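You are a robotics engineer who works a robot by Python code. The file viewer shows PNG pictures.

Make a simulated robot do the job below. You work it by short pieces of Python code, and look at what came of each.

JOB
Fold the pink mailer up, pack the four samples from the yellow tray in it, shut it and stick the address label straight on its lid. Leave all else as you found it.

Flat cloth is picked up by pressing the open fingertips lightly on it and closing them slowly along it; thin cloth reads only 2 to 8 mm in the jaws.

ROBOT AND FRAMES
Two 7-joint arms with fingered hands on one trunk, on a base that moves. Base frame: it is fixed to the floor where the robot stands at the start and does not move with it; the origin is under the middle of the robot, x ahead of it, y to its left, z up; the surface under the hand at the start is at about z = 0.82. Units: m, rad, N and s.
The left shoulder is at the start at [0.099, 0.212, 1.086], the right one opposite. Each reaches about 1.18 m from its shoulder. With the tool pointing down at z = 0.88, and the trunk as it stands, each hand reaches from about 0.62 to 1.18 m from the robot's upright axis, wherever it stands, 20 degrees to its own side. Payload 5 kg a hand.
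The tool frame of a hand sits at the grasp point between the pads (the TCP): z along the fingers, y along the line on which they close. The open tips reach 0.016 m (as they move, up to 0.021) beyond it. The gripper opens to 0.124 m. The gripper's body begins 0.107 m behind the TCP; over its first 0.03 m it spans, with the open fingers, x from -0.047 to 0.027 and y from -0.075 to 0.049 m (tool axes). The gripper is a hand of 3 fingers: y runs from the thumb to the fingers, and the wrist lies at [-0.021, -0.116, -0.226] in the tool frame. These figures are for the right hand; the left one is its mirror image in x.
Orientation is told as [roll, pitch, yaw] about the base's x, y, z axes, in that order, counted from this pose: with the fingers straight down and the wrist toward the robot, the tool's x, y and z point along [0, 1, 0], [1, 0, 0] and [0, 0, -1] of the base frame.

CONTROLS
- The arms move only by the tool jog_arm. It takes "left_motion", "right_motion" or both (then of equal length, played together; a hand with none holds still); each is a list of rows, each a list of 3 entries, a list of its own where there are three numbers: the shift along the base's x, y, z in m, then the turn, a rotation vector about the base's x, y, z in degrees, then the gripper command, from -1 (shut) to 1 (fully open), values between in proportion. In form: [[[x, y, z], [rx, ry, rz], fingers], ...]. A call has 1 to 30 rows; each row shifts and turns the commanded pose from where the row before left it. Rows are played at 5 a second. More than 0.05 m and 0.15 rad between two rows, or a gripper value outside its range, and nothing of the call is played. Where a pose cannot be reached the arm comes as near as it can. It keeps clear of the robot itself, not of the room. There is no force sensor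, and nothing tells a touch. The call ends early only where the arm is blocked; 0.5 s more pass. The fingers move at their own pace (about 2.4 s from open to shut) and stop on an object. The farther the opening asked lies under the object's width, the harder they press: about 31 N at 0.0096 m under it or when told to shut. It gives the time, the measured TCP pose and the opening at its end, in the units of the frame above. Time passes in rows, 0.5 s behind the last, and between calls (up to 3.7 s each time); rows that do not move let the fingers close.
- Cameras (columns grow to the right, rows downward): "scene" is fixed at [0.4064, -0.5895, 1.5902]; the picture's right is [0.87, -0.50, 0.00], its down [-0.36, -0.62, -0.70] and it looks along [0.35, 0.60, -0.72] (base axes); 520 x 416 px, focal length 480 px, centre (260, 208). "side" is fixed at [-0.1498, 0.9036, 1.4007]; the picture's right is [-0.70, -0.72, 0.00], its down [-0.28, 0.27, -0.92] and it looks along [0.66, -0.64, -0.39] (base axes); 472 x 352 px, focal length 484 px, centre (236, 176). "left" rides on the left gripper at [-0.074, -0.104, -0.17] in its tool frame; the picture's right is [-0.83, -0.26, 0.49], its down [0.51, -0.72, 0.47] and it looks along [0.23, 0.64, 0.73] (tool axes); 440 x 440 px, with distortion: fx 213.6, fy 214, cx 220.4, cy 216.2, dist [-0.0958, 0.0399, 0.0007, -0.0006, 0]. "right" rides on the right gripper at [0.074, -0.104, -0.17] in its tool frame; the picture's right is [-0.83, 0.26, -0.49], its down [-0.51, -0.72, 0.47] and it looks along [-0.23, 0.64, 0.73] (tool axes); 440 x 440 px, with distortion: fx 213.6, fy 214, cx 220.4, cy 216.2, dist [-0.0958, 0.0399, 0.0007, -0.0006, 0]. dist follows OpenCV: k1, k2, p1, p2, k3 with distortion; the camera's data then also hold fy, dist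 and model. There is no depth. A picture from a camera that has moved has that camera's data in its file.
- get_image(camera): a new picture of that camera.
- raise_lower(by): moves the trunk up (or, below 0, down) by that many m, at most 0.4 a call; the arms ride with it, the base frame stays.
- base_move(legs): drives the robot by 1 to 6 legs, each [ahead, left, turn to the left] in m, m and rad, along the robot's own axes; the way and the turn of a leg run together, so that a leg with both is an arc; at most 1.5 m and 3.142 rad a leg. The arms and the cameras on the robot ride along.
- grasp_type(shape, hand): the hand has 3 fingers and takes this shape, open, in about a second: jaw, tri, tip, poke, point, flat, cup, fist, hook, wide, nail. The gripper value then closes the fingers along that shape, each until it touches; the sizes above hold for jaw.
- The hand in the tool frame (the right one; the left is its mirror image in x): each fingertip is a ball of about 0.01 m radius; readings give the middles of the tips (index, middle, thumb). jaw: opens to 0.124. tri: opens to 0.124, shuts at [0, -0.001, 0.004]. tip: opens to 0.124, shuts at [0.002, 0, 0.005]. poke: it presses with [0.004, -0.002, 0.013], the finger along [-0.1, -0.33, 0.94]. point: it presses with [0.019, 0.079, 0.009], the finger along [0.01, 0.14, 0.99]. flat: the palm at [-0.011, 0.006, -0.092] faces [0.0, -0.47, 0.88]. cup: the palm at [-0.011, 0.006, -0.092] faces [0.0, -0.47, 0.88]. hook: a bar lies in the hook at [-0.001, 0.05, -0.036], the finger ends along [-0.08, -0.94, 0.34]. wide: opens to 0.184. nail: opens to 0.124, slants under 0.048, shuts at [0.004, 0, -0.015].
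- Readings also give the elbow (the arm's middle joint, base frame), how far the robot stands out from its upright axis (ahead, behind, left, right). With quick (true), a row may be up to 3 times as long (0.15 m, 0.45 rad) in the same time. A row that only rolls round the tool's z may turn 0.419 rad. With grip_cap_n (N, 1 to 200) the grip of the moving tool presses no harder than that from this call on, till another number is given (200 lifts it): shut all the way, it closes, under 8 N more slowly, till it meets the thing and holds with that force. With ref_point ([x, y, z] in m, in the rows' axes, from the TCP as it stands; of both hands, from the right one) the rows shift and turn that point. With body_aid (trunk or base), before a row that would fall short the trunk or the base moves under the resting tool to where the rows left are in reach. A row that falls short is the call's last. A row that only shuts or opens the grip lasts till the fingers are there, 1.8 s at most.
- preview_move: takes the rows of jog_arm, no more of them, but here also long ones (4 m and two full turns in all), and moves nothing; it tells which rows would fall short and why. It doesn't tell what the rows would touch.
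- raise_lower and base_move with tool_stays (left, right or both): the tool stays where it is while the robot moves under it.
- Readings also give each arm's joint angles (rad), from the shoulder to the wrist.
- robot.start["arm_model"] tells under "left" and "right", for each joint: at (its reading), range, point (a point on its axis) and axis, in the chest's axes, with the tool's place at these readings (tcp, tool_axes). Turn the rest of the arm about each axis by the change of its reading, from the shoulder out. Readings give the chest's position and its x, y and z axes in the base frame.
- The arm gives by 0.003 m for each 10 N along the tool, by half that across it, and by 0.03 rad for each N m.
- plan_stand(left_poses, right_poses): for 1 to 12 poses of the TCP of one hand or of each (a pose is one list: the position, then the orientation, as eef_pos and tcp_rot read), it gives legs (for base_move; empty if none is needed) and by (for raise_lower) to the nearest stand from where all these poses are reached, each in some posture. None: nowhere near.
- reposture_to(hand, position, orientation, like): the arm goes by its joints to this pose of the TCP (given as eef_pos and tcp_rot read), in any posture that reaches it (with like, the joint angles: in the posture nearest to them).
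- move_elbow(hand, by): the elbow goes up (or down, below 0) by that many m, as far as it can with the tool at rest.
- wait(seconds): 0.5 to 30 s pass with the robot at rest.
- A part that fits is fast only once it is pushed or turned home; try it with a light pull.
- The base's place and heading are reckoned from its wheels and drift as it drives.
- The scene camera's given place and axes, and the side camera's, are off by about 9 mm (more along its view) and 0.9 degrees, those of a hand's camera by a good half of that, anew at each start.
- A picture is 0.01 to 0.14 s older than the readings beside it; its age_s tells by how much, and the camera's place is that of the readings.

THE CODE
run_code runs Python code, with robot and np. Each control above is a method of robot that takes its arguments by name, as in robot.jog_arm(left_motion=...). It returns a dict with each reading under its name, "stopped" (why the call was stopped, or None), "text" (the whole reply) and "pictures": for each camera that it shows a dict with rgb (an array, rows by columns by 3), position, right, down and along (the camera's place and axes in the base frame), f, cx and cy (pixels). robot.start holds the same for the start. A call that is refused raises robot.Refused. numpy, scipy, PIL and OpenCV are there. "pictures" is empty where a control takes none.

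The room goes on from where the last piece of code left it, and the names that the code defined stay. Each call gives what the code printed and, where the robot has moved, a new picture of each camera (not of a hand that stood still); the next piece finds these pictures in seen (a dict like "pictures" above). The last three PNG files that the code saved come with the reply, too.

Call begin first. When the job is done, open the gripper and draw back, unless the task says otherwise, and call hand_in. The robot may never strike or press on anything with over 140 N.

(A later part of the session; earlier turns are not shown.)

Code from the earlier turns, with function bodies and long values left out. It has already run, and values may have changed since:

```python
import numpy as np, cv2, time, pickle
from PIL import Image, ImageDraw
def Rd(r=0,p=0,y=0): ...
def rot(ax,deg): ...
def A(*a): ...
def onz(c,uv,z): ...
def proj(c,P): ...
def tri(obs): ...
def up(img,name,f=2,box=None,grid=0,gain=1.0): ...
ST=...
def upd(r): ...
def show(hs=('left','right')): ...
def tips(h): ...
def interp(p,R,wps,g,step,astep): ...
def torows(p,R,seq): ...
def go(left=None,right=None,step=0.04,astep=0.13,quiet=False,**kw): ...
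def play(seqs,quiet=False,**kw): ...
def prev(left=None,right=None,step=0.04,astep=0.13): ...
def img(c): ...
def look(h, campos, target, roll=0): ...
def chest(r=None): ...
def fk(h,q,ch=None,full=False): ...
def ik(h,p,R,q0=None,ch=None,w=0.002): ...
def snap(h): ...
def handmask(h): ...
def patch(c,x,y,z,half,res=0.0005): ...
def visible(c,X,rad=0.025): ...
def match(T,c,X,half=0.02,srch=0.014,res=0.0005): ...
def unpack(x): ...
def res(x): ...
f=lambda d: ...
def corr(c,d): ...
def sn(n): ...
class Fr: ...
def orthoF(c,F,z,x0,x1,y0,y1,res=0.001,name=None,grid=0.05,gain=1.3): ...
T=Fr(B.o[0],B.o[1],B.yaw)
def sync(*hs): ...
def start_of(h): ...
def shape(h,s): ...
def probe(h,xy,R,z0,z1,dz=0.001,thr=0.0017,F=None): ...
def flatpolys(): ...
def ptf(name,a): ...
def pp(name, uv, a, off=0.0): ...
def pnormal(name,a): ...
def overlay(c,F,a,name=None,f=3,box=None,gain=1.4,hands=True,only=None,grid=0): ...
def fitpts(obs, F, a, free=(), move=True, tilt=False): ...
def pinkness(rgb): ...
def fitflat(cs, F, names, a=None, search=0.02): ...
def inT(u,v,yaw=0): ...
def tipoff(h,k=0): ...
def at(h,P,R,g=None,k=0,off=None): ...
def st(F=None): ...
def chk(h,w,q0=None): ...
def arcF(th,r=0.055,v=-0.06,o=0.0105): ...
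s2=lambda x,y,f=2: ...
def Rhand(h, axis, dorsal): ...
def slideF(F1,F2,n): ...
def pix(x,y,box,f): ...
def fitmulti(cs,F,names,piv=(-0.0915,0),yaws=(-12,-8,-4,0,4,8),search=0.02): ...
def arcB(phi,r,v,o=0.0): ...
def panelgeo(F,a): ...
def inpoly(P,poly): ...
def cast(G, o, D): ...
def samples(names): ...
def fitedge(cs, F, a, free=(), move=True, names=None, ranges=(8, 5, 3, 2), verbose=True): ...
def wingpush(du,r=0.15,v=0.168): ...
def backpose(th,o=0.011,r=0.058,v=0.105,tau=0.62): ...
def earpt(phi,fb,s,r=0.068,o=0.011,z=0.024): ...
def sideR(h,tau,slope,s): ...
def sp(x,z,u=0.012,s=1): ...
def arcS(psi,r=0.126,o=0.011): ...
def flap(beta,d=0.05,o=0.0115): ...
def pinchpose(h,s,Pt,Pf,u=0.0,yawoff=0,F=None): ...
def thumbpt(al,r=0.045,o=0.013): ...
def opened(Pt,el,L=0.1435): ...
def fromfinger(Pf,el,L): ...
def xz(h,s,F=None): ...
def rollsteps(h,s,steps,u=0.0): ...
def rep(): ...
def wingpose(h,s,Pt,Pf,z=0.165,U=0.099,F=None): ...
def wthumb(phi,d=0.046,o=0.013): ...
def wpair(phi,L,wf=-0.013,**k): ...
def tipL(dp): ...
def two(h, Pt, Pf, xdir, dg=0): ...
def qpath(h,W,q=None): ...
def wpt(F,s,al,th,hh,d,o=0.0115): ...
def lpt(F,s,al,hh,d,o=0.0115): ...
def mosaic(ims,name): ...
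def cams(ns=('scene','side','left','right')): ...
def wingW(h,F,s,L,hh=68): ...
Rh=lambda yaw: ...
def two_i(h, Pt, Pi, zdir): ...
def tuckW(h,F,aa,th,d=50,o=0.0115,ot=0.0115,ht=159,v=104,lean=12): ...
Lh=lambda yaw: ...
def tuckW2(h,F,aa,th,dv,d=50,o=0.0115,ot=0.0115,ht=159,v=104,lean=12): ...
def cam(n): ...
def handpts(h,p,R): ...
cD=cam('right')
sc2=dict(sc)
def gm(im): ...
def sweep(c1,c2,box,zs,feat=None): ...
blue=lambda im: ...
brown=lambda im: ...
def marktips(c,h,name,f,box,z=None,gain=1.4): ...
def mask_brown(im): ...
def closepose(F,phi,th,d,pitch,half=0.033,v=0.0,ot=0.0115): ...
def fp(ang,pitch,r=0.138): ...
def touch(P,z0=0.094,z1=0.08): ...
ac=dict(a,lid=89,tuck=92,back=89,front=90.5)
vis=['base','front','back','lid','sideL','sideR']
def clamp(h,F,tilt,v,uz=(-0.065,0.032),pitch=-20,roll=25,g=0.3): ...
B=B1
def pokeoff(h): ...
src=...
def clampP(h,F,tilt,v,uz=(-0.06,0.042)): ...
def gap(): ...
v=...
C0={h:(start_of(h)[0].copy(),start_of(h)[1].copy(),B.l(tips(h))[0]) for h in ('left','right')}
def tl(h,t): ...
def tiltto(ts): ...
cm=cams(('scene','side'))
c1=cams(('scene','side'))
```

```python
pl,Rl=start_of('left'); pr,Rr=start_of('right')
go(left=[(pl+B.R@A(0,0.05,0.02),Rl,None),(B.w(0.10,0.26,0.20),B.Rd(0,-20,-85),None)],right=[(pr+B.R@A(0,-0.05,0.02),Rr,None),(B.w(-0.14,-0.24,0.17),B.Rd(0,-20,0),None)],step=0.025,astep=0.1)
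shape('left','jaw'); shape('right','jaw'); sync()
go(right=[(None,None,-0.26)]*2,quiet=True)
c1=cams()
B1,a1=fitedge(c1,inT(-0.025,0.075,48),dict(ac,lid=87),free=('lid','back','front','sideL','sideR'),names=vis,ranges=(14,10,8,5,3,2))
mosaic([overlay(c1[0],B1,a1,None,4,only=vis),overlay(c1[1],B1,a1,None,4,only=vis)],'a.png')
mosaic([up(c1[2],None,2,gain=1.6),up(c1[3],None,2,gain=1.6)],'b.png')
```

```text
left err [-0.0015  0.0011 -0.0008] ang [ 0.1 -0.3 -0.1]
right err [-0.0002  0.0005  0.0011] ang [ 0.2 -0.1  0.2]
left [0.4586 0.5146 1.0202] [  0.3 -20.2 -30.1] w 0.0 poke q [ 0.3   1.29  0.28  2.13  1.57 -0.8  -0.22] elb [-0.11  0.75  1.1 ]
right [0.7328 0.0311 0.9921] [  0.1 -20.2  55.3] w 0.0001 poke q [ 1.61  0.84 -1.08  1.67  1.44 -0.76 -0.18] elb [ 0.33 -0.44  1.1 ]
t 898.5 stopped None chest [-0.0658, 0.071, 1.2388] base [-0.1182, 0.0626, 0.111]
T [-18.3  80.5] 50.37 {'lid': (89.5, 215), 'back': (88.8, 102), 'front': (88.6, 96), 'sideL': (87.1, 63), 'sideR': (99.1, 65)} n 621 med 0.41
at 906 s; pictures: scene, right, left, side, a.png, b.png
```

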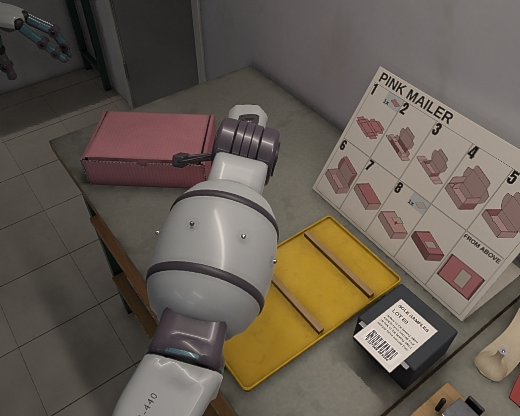

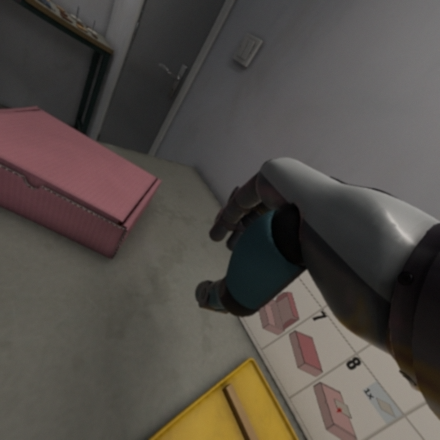

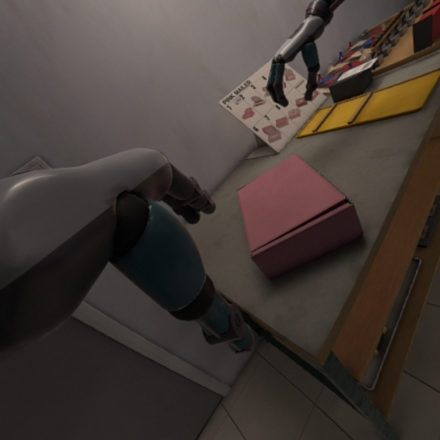

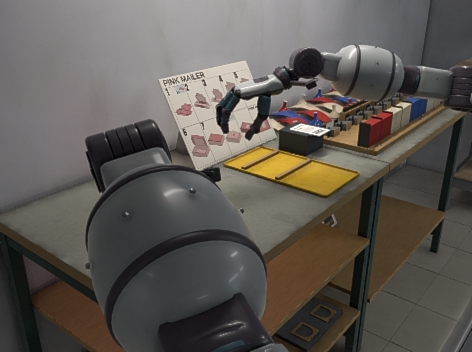

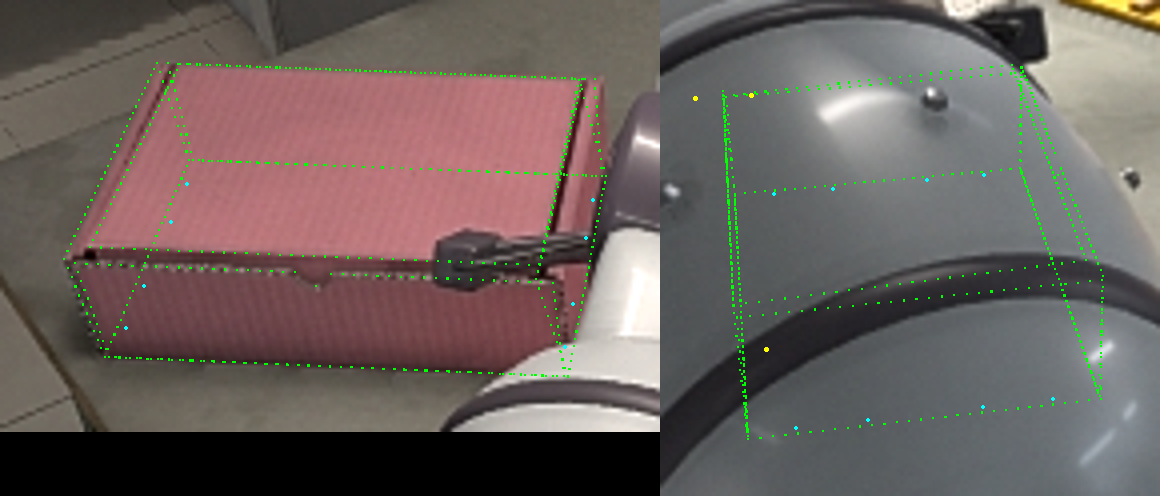

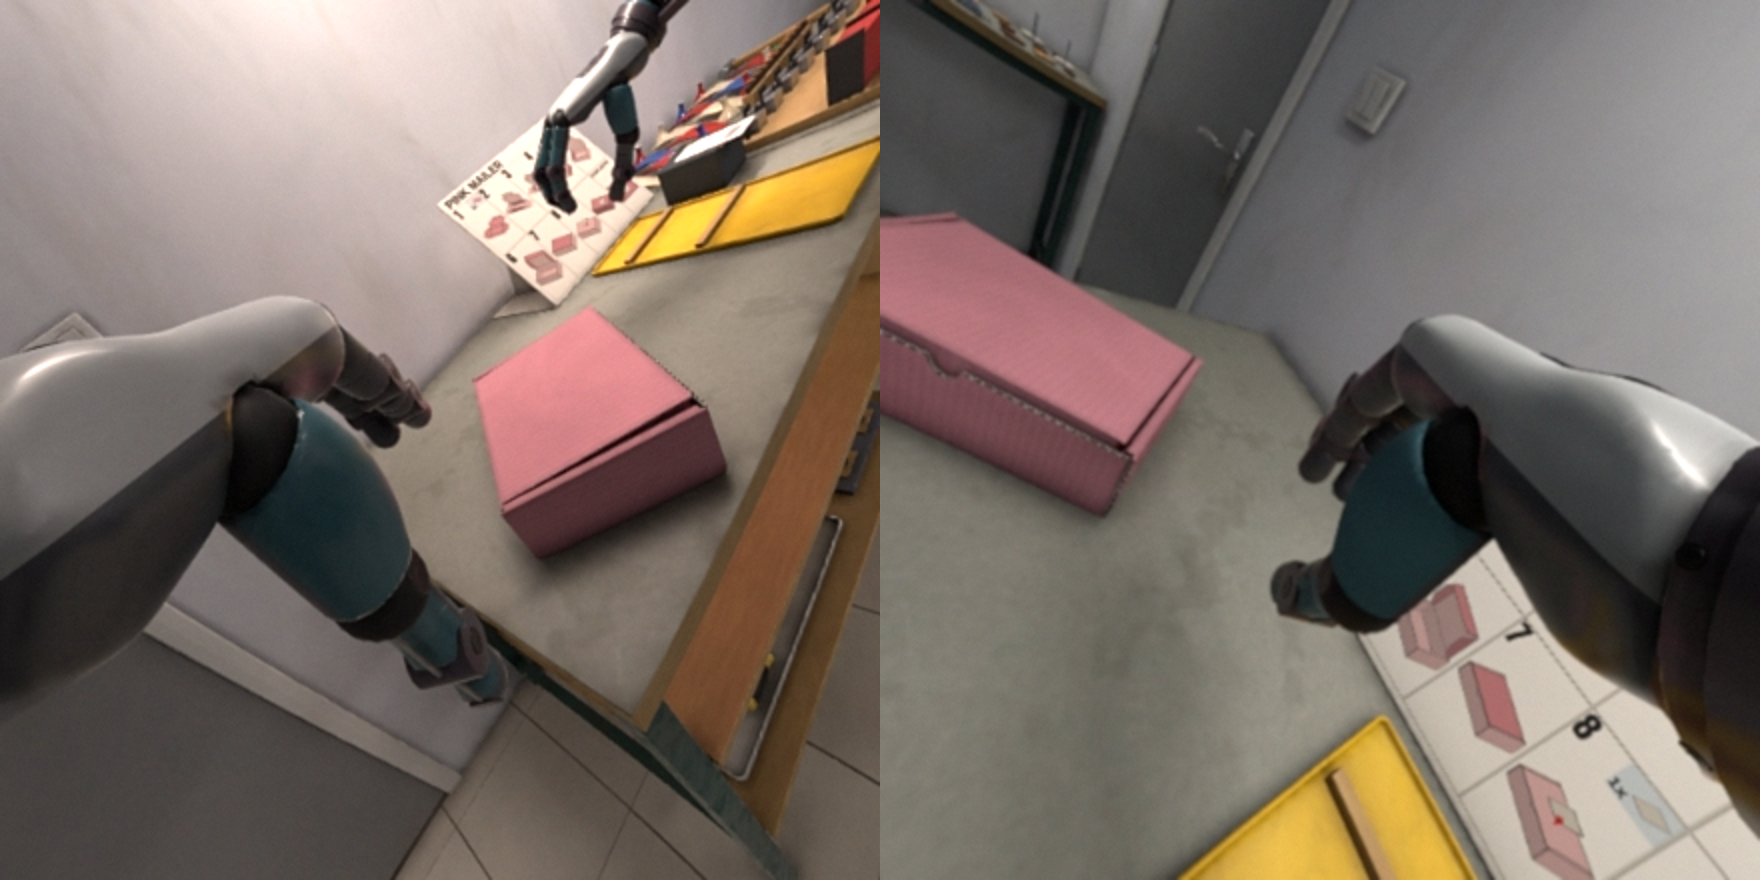

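```python
B=inT(-0.020,0.0785,50.3)
R8=B.Rd(0,8,0); oi=np.mean(ST.r['right_fingertips'][:2],0)
go(right=[(B.w(-0.07,-0.1,0.15)-R8@oi,R8,None),(B.w(-0.07,0.0,0.11)-R8@oi,R8,None)],step=0.02,astep=0.1,quiet=True)
for z in (0.098,0.095,0.092,0.090,0.088,0.086,0.084,0.082,0.080):
    go(right=[(B.w(-0.07,0.0,z)-R8@oi,R8,None)],step=0.004,quiet=True)
    zz=B.l(tips('right'))[:2,2].mean(); print(z,round(zz*1000,1))
    if zz-z>0.005: break
cP=cam('left')
go(right=[(B.w(-0.07,0.0,0.11)-R8@oi,R8,None)],step=0.003,quiet=True)
cQ=cam('left')
mosaic([up(c,None,6,(230,140,380,290),gain=1.8) for c in (cP,cQ)],'b.png')
```

```text
0.098 98.5
0.095 95.5
0.092 93.6
0.09 90.2
0.088 89.3
0.086 88.7
0.084 88.2
0.082 88.9
at 924 s; pictures: scene, right, side, b.png
```

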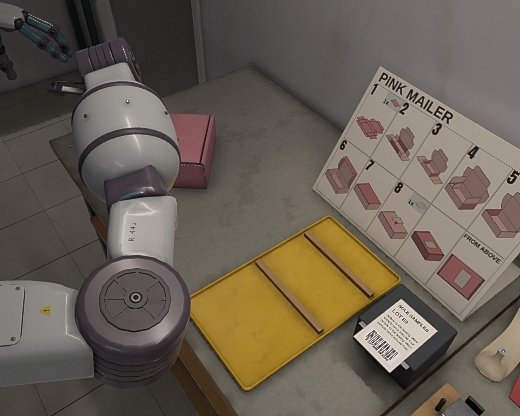

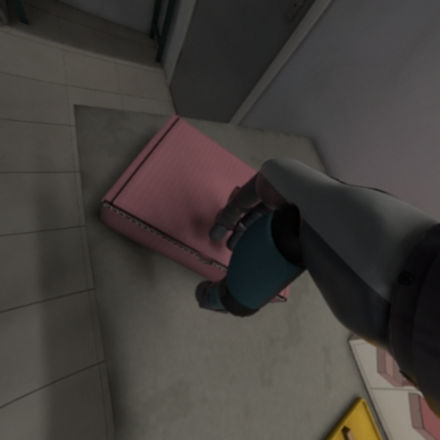

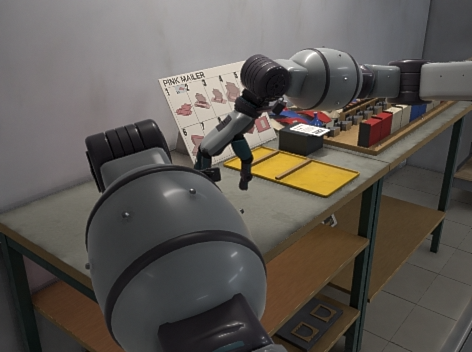

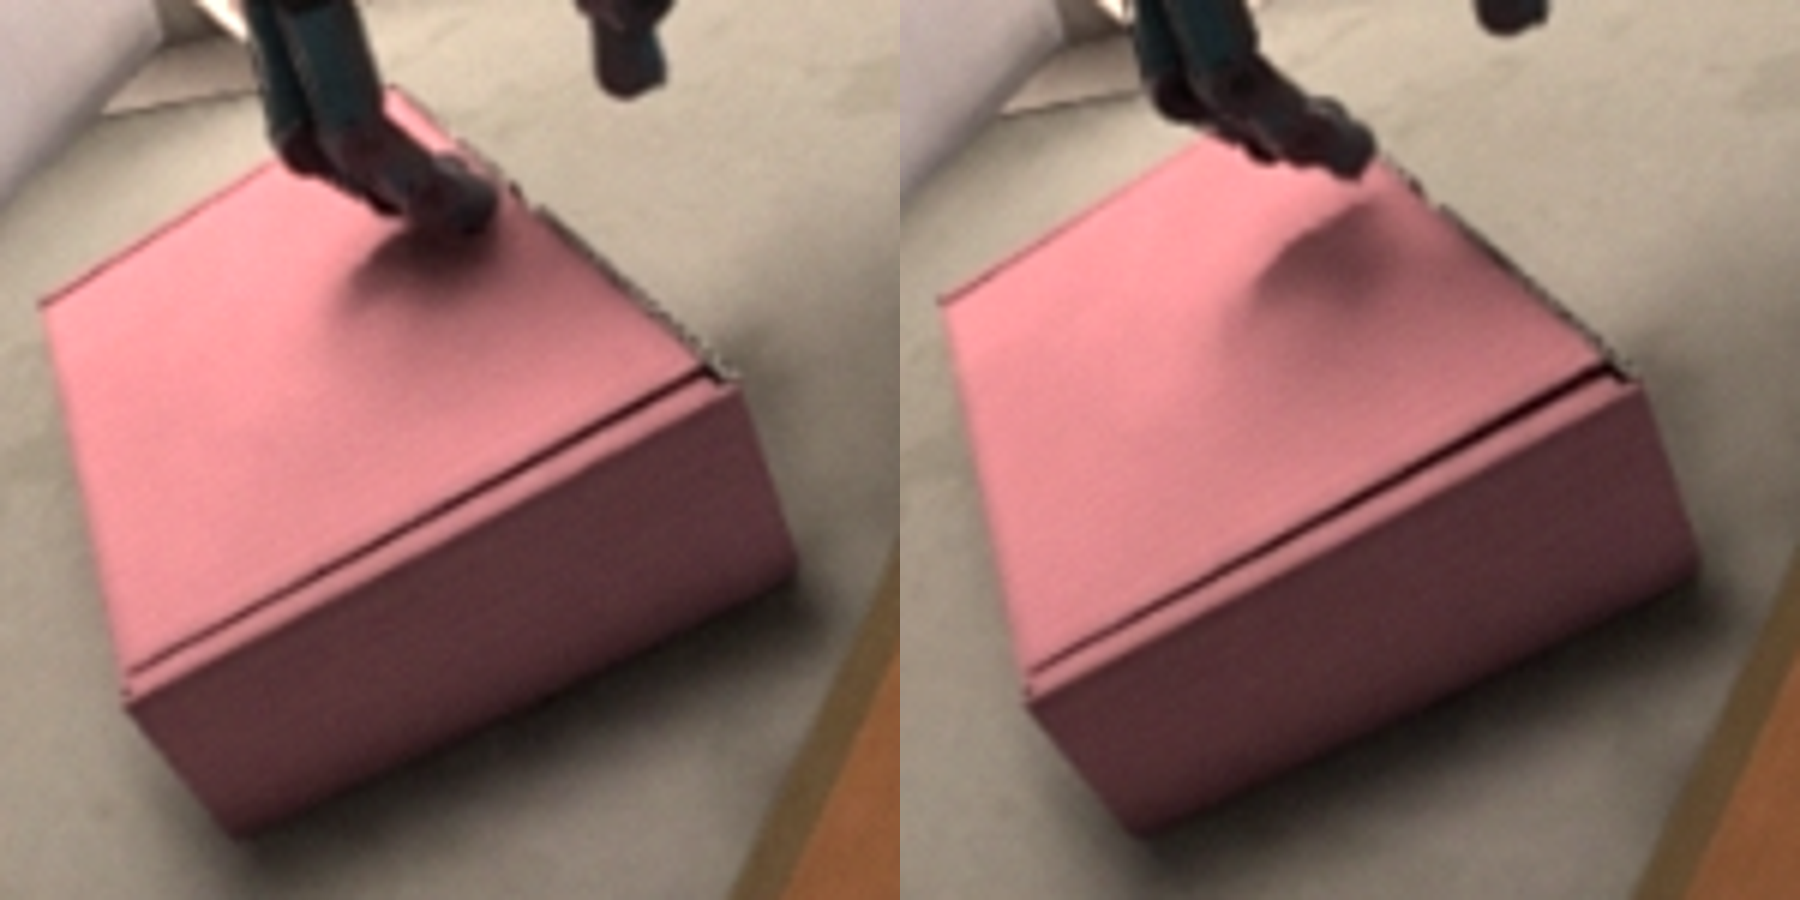

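```python
go(right=[(B.w(-0.12,-0.12,0.16),B.Rd(0,-10,-15),-0.4),(T.w(-0.07,-0.42,0.15),T.Rd(0,-35,5),-0.4),(T.w(-0.05,-0.60,0.115),T.Rd(0,-50,0),-0.4)],step=0.025,astep=0.1)
c1=cams(); cL=c1[3]
up(c1[0],'a.png',7,(340,230,500,400),grid=10,gain=1.2); up(cL,'b.png',7,(120,170,270,330),grid=10,gain=1.3)
B1,a1=fitedge([c1[0],c1[2]],B,dict(ac,lid=90),free=('lid',),names=vis,ranges=(8,5,3,2))
orthoF(c1[0],B,0.0775,-0.13,0.13,-0.17,0.17,0.0005,'c.png',grid=0.02,gain=1.4);
```

```text
right err [-0.0004 -0.0008  0.    ] ang [-0.4  0.1 -0. ]
right [ 0.6763 -0.3757  0.936 ] [ -0.6 -49.9   7. ] w 0.0366 jaw q [ 0.9   1.5  -0.88  1.91 -0.88 -0.55  2.31] elb [ 0.07 -0.6   1.18]
t 932.3 stopped None chest [-0.0654, 0.0716, 1.2373] base [-0.1182, 0.0626, 0.111]
T [-21.1  84.2] 50.26 {'lid': (85.7, 125)} n 433 med 0.35
at 935 s; pictures: scene, right, side, a.png, b.png, c.png
```

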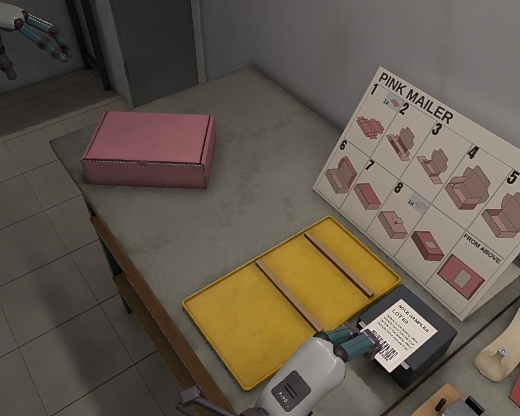

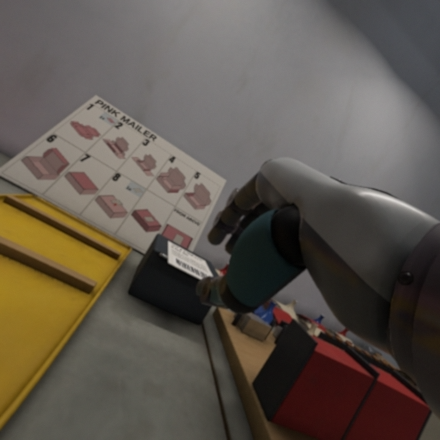

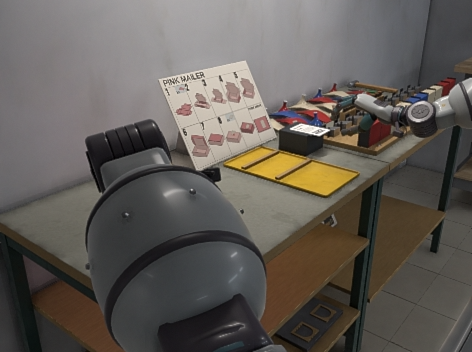

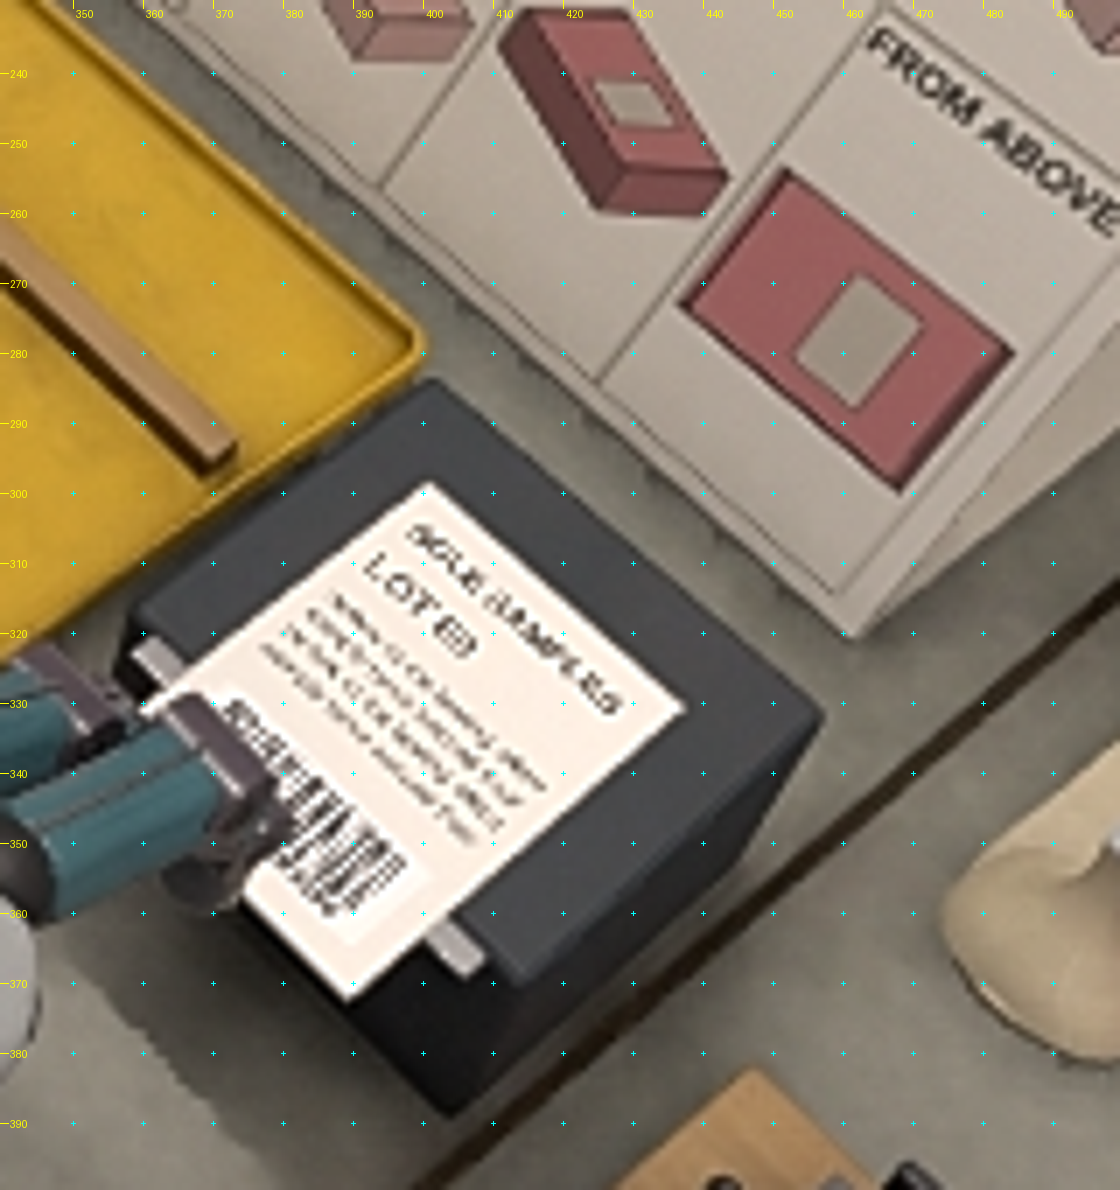

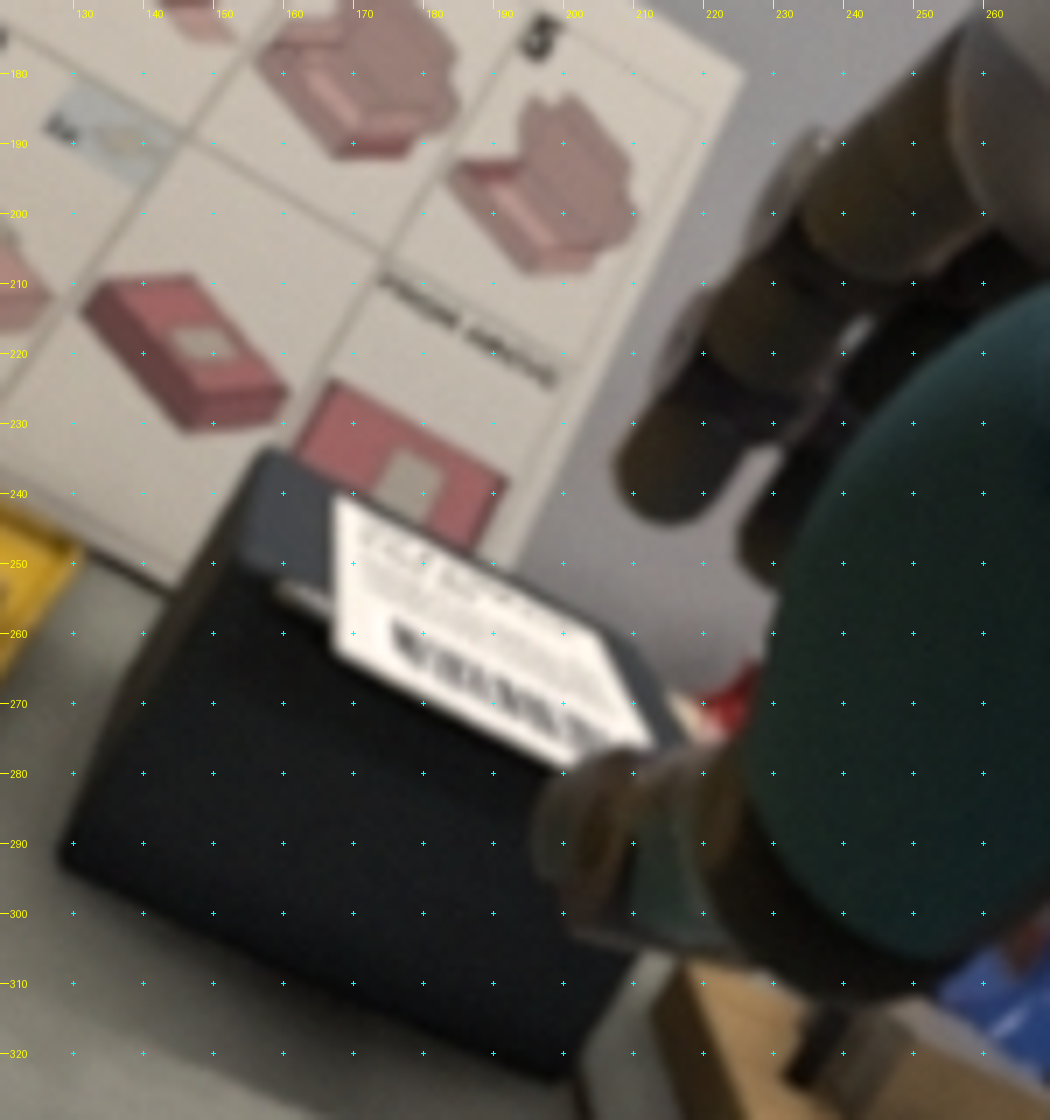

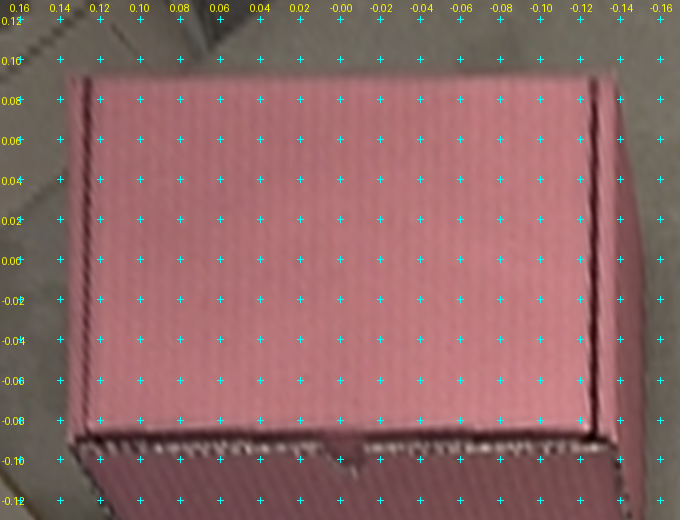

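```python
Hh=cv2.getPerspectiveTransform(np.float32([(783,168),(1017,352),(899,492),(678,302)]),np.float32([(93,136),(93,-136),(-93,-136),(-93,136)]))
print(cv2.perspectiveTransform(np.float32([[(863,273),(925,323),(856,411),(794,359)]]),Hh).round(0))
sL=c1[0]
obs={'FL':[(sL,(400.7,298.2)),(cL,(167.3,240.0)),(cD,(143,222.3))],'FR':[(sL,(437.8,330.6)),(cL,(204.5,259.5))],'NR':[(sL,(389.2,372.6)),(cD,(206.5,279))],'NL':[(sc2,(353.7,337.3)),(cL,(167,263)),(cD,(156.5,265.5))]}
LC={}
for k,o in obs.items():
    X,e=tri(o); LC[k]=T.l(X); print(k,(T.l(X)*1000).round(1),np.round(e,1))
for k,o in {'dispFL top':[(sL,(400.8,283.3)),(cL,(157.5,233))],'dispNL top':[(sL,(358,315.5)),(cL,(152.5,249))]}.items():
    X,e=tri(o); print(k,(T.l(X)*1000).round(1),np.round(e,1))
print('red box foot',(T.l(onz(cL,[(253,385),(278,436)],T.o[2]+0.015))*1000).round(0),'tray',(T.l(onz(cL,[(214,312),(262,438)],T.o[2]+0.015))*1000).round(0))
orthoF(sc2,T,0.0755,-0.03,0.16,-0.69,-0.52,0.0003,'a.png',grid=0.02,gain=1.0);
for q0 in (None,[0.5,0.7,0.1,1.7,0.6,-0.2,-0.2]):
    print('--'); qpath('right',[(T.w(-0.03,-0.605,0.085),T.Rd(0,-58,0),0),(T.w(0.012,-0.605,0.076),T.Rd(0,-65,0),0),(T.w(0.0,-0.605,0.15),T.Rd(0,-65,0),0),(T.w(-0.08,-0.4,0.17),T.Rd(0,-65,15),0),(T.w(-0.1,-0.2,0.17),T.Rd(0,-65,35),0),(B.w(-0.04,-0.01,0.17),B.Rd(0,-65,0),0),(B.w(-0.04,-0.01,0.12),B.Rd(0,-65,0),0)],None if q0 is None else np.array(q0))
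```

```text
[[[ 59.  14.]
  [ 58. -58.]
  [-58. -61.]
  [-58.  13.]]]
FL [ 117.9 -563.8   74.5] [0.3 0.6 0.4]
FR [ 120.2 -640.9   75. ] [0.6 0.5]
NR [   5.1 -643.4   74. ] [0.5 0.5]
NL [   3.9 -567.7   72.2] [0.9 0.9 0.5]
dispFL top [ 142.7 -542.8   71.9] [0. 0.]
dispNL top [  37.9 -544.1   70. ] [0.1 0.2]
red box foot [[ -68. -708.   15.]
 [-118. -713.   15.]] tray [[  69. -687.   15.]
 [-124. -692.   15.]]
--
[ -30. -605.   85.] [ -0. -58.   7.] 0 [ 0.86  1.38 -0.89  1.79 -1.19 -0.66  2.53] 0.0
[  12. -605.   76.] [ -0. -65.   7.] 0 [ 0.91  1.25 -0.89  1.64 -1.39 -0.7   2.64] 0.0
[  -0. -605.  150.] [ -0. -65.   7.] 0 [ 0.93  1.36 -0.86  1.77 -1.24 -0.68  2.55] 0.0
[ -80. -400.  170.] [ -0. -65.  22.] 0 [ 0.91  1.36 -0.91  2.12 -1.2  -0.69  2.37] 0.0
[-100. -200.  170.] [  0. -65.  42.] 0 [ 1.05  1.11 -0.99  2.16 -1.26 -0.44  2.27] 0.0
[-38.  41. 170.] [  0. -65.  57.] 0 [ 1.34  0.65 -1.2   1.88 -1.16 -0.26  2.14] 0.0
[-38.  41. 120.] [  0. -65.  57.] 0 [ 1.29  0.63 -1.23  1.81 -1.47 -0.29  2.4 ] 0.0
--
[ -30. -605.   85.] [ -0. -58.   7.] 0 [ 0.4   0.71  0.19  1.79  0.78 -0.11 -0.05] 0.0
[  12. -605.   76.] [ -0. -65.   7.] 0 [ 0.5   0.73  0.05  1.64  0.76  0.11 -0.03] 0.0
[  -0. -605.  150.] [ -0. -65.   7.] 0 [ 0.49  0.71  0.17  1.78  0.75 -0.06 -0.02] 0.0
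[ -80. -400.  170.] [ -0. -65.  22.] 0 [ 0.37  0.64  0.1   2.12  0.72 -0.17 -0.02] 0.0
[-100. -200.  170.] [  0. -65.  42.] 0 [ 0.57  0.7  -0.29  2.16  0.79 -0.13 -0.04] 0.0
[-38.  41. 170.] [  0. -65.  57.] 0 [ 1.01  0.46 -0.75  1.88  0.85 -0.13 -0.12] 0.0
[-38.  41. 120.] [  0. -65.  57.] 0 [ 1.02  0.5  -0.85  1.81  0.85 -0.   -0.12] 0.0
at 935 s; pictures: a.png
```

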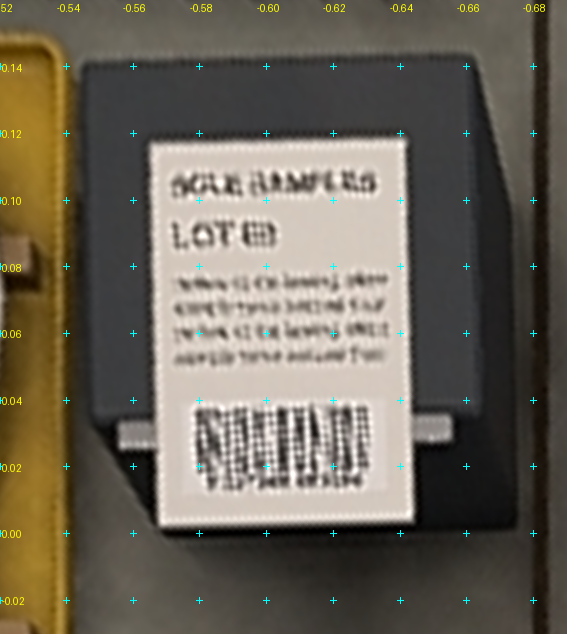

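```python
RL=T.Rd(0,-65,1.2)
def lp(u,z,v=-0.6045,R=None,g=None):
    R=RL if R is None else R
    return (T.w(u,v,z)-R@A(0,0,0.0045),R,g)
go(right=[lp(-0.035,0.095,R=T.Rd(0,-58,1.2),g=-0.45),lp(-0.018,0.075,g=-0.45)],step=0.012,astep=0.05); st(T)
c1=cams(('scene','side','right')); cM=c1[2]
im=marktips(cM,'right',None,5,(110,190,290,350),gain=1.4); d=ImageDraw.Draw(im)
for k in LC:
    u,v=(proj(cM,T.w(LC[k]))[0]-(110,190)+.5)*5; d.ellipse([u-3,v-3,u+3,v+3],fill=(255,0,0))
mosaic([im,marktips(c1[1],'right',None,7,(270,90,400,190),gain=1.2)],'a.png')
```

```text
right err [-0.0006 -0.0021  0.0004] ang [-0.3  0.2  0. ]
right [ 0.7044 -0.3783  0.8983] [ -0.6 -64.8   8.3] w 0.0349 jaw q [ 0.88  1.32 -0.94  1.7  -1.4  -0.76  2.69] elb [ 0.1  -0.58  1.11]
t 938.9 stopped None chest [-0.0662, 0.072, 1.2398] base [-0.1182, 0.0626, 0.111]
left jaw tips [[-115.5, 260.1, 220.9], [-99.4, 278.1, 221.0], [-217.6, 346.9, 174.2]] dev [ 1.2 -0.9  1.4]
right jaw tips [[-7.5, -597.1, 99.8], [-6.6, -620.9, 99.7], [-31.6, -606.6, 50.2]] dev [-0.8 -2.   0.4]
at 941 s; pictures: scene, right, side, a.png
```

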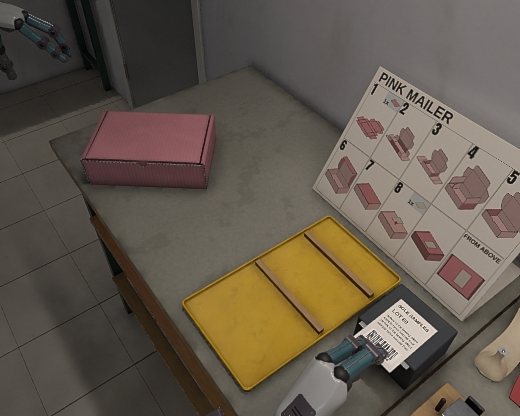

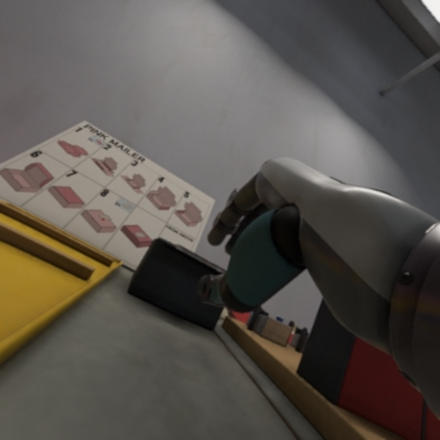

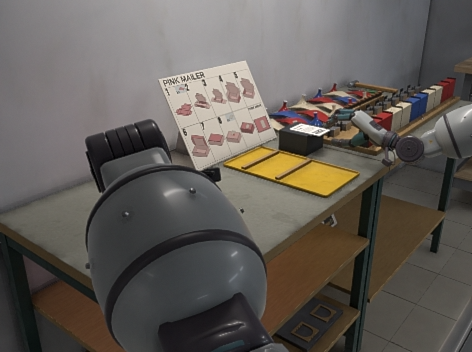

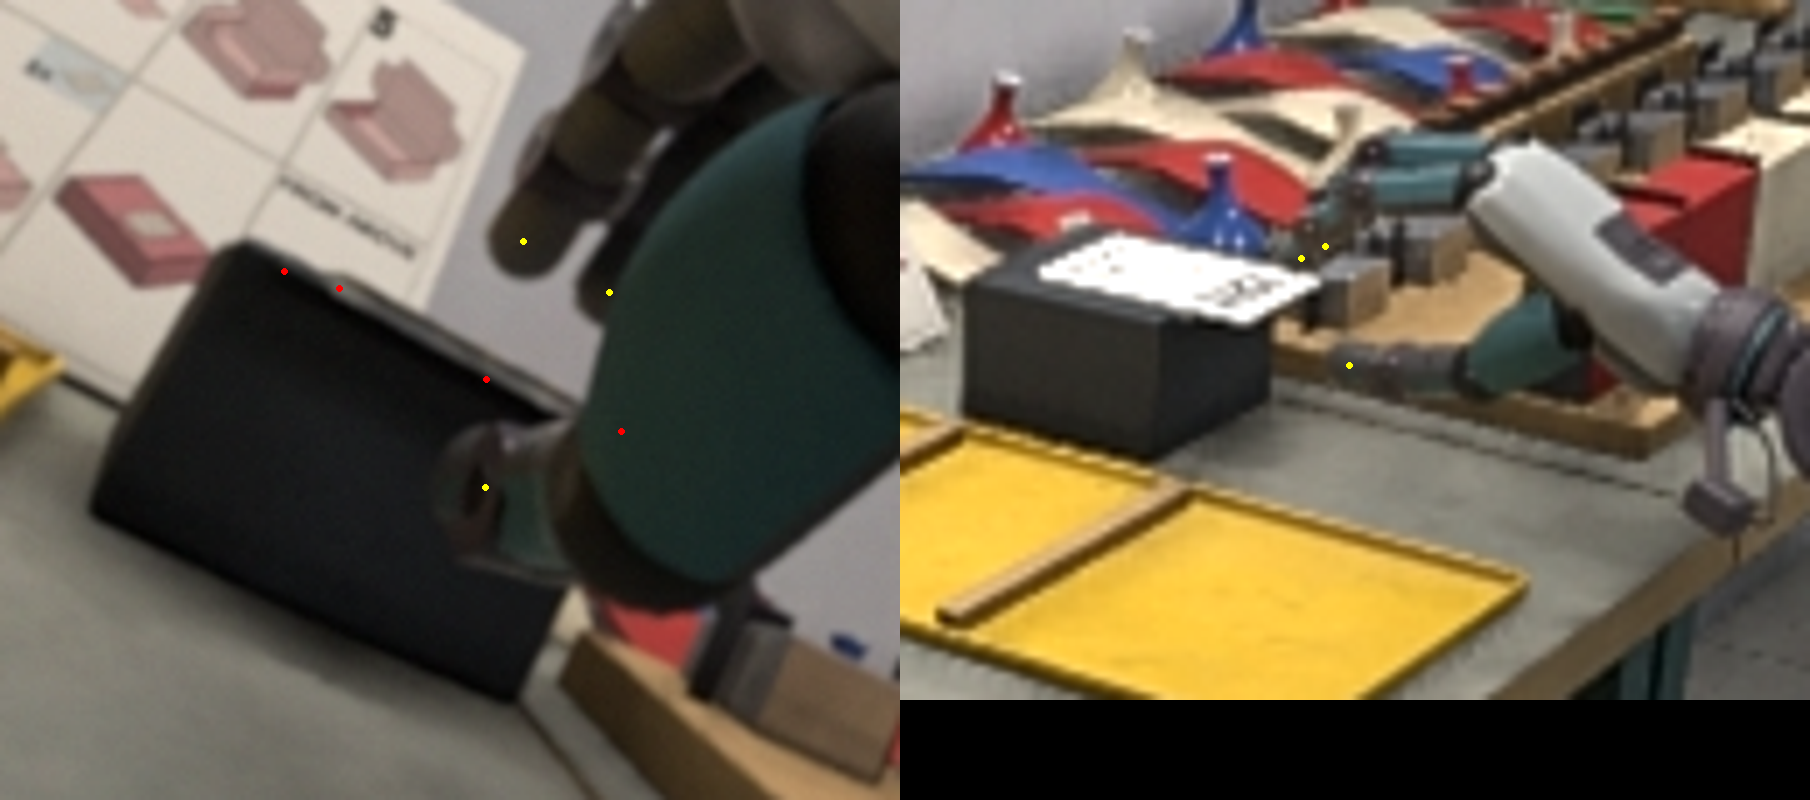

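```python
go(right=[lp(0.0175,0.0745,v=-0.603,g=-0.55)],step=0.008,quiet=True)
go(right=[(None,None,-0.75)]*3,quiet=True); st(T)
cm=cams(('scene','side','right'))
go(right=[(None,None,-1)]*4,grip_cap_n=14); st(T)
c1=cams(('scene','side','right'))
mosaic([marktips(c[2],'right',None,5,(120,200,280,330),gain=1.8) for c in (cm,c1)],'a.png')
mosaic([marktips(c1[1],'right',None,9,(270,90,370,170),gain=1.0),marktips(c1[0],'right',None,6,(330,280,460,400),gain=1.0)],'b.png')
```

```text
left jaw tips [[-115.4, 260.1, 220.8], [-99.3, 278.2, 220.8], [-217.5, 347.0, 174.1]] dev [ 1.3 -0.9  1.3]
right jaw tips [[24.5, -596.7, 89.5], [25.6, -619.7, 89.9], [8.4, -604.3, 57.4]] dev [-0.6 -1.2 -0. ]
right err [-0.0005 -0.0012  0.0003] ang [-0.4 -0.1 -0.1]
right [ 0.7396 -0.3719  0.8977] [ -0.9 -65.    8.4] w 0.0009 jaw q [ 0.93  1.25 -0.92  1.63 -1.43 -0.7   2.68] elb [ 0.12 -0.57  1.08]
t 950.1 stopped None chest [-0.0661, 0.0721, 1.2397] base [-0.1182, 0.0626, 0.111]
left jaw tips [[-115.5, 260.0, 220.8], [-99.4, 278.1, 220.8], [-217.6, 346.9, 174.1]] dev [ 1.2 -0.9  1.3]
right jaw tips [[19.9, -596.7, 82.7], [21.0, -619.5, 81.9], [11.8, -604.1, 66.3]] dev [-0.6 -1.2  0.3]
at 952 s; pictures: scene, right, side, a.png, b.png
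```

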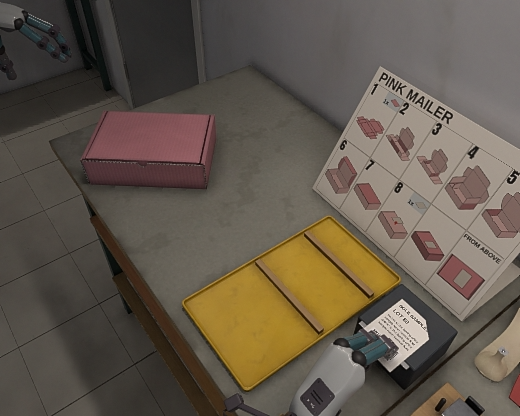

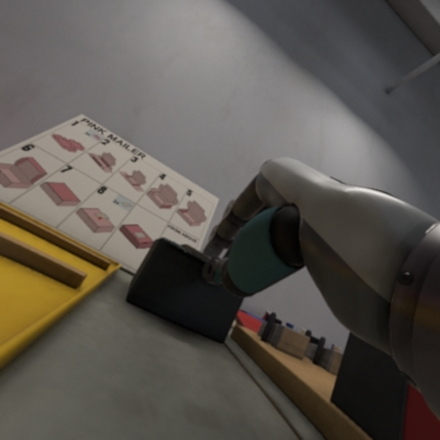

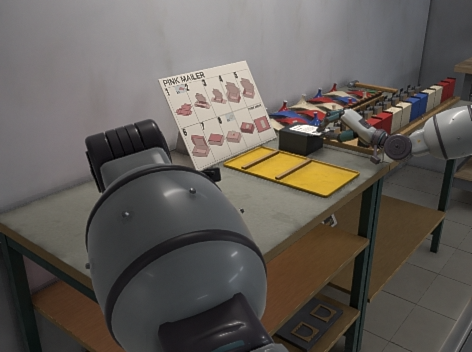

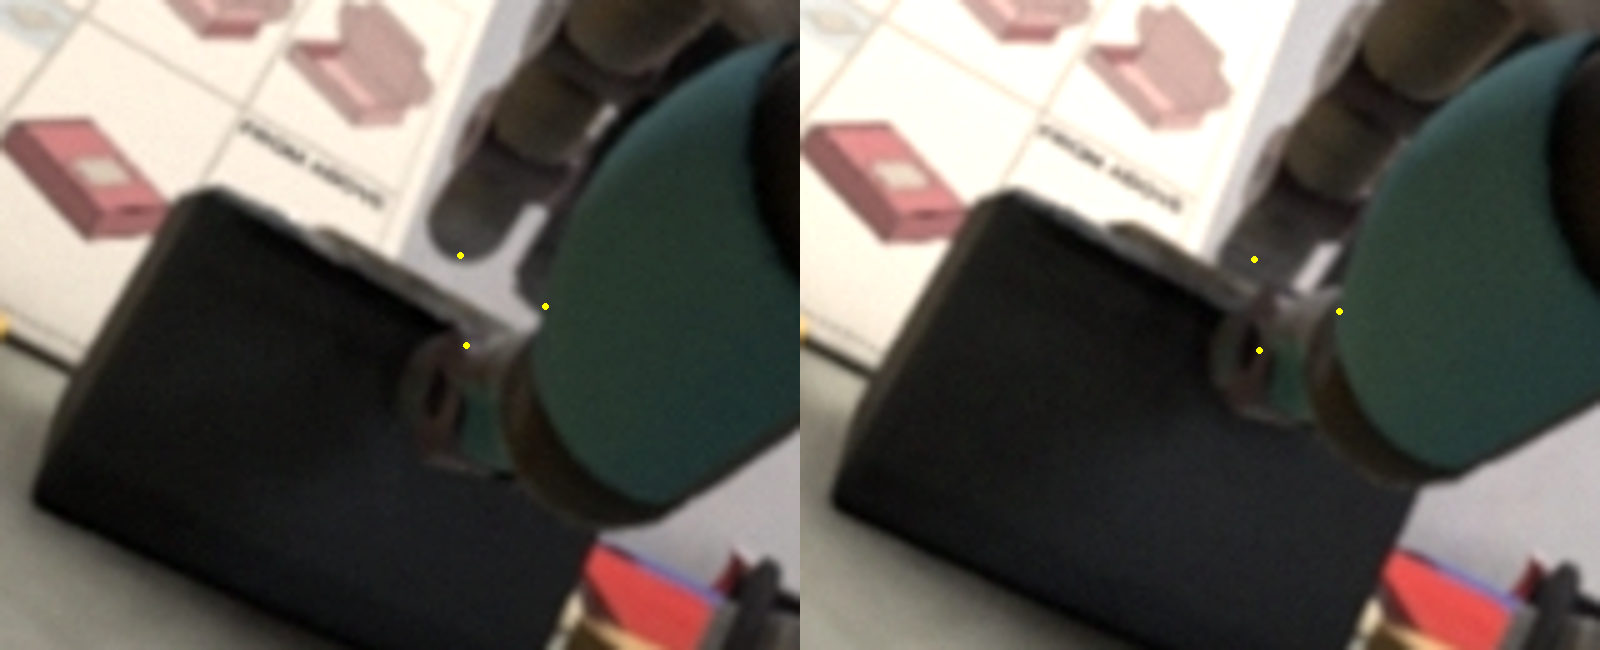

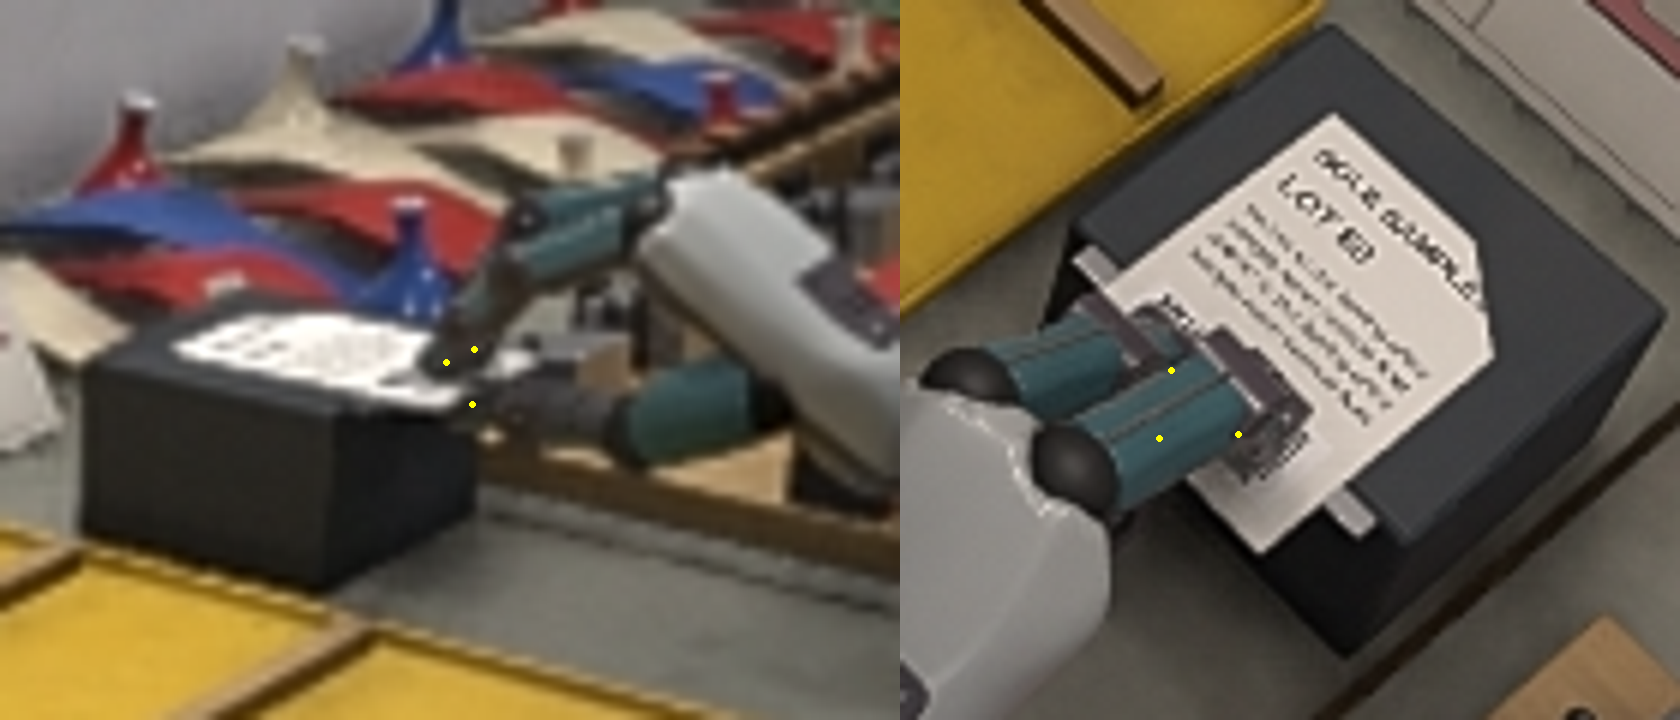

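```python
go(right=[lp(0.0165,0.095,v=-0.603)],step=0.005,quiet=True); st(T)
cm=cams(('scene','side','right'))
go(right=[lp(0.008,0.15,v=-0.603)],step=0.007); st(T)
c1=cams(('scene','side','right'))
mosaic([marktips(c[1],'right',None,7,(260,70,380,170),gain=1.0) for c in (cm,c1)],'a.png')
mosaic([marktips(c1[2],'right',None,4,(110,190,310,380),gain=1.8),marktips(c1[0],'right',None,6,(330,270,470,400),gain=1.0)],'b.png')
```

```text
left jaw tips [[-115.6, 260.2, 220.9], [-99.5, 278.2, 220.9], [-217.7, 347.0, 174.2]] dev [ 1.1 -0.8  1.4]
right jaw tips [[19.2, -596.5, 102.4], [18.4, -619.5, 101.1], [11.3, -604.5, 87.6]] dev [-0.3 -1.  -0.4]
right err [-0.0011 -0.0009  0.0008] ang [-0.3  0.3  0. ]
right [ 0.7295 -0.3727  0.9737] [ -0.6 -64.6   8.3] w 0.001 jaw q [ 0.94  1.36 -0.86  1.76 -1.27 -0.65  2.58] elb [ 0.1  -0.59  1.13]
t 959.7 stopped None chest [-0.0662, 0.0721, 1.2398] base [-0.1182, 0.0626, 0.111]
left jaw tips [[-115.5, 260.1, 220.8], [-99.4, 278.2, 220.8], [-217.6, 347.0, 174.1]] dev [ 1.2 -0.8  1.3]
right jaw tips [[9.8, -596.3, 158.6], [9.3, -618.8, 156.1], [1.6, -604.4, 143.8]] dev [-1.2 -0.8  0.8]
at 962 s; pictures: scene, right, side, a.png, b.png
```

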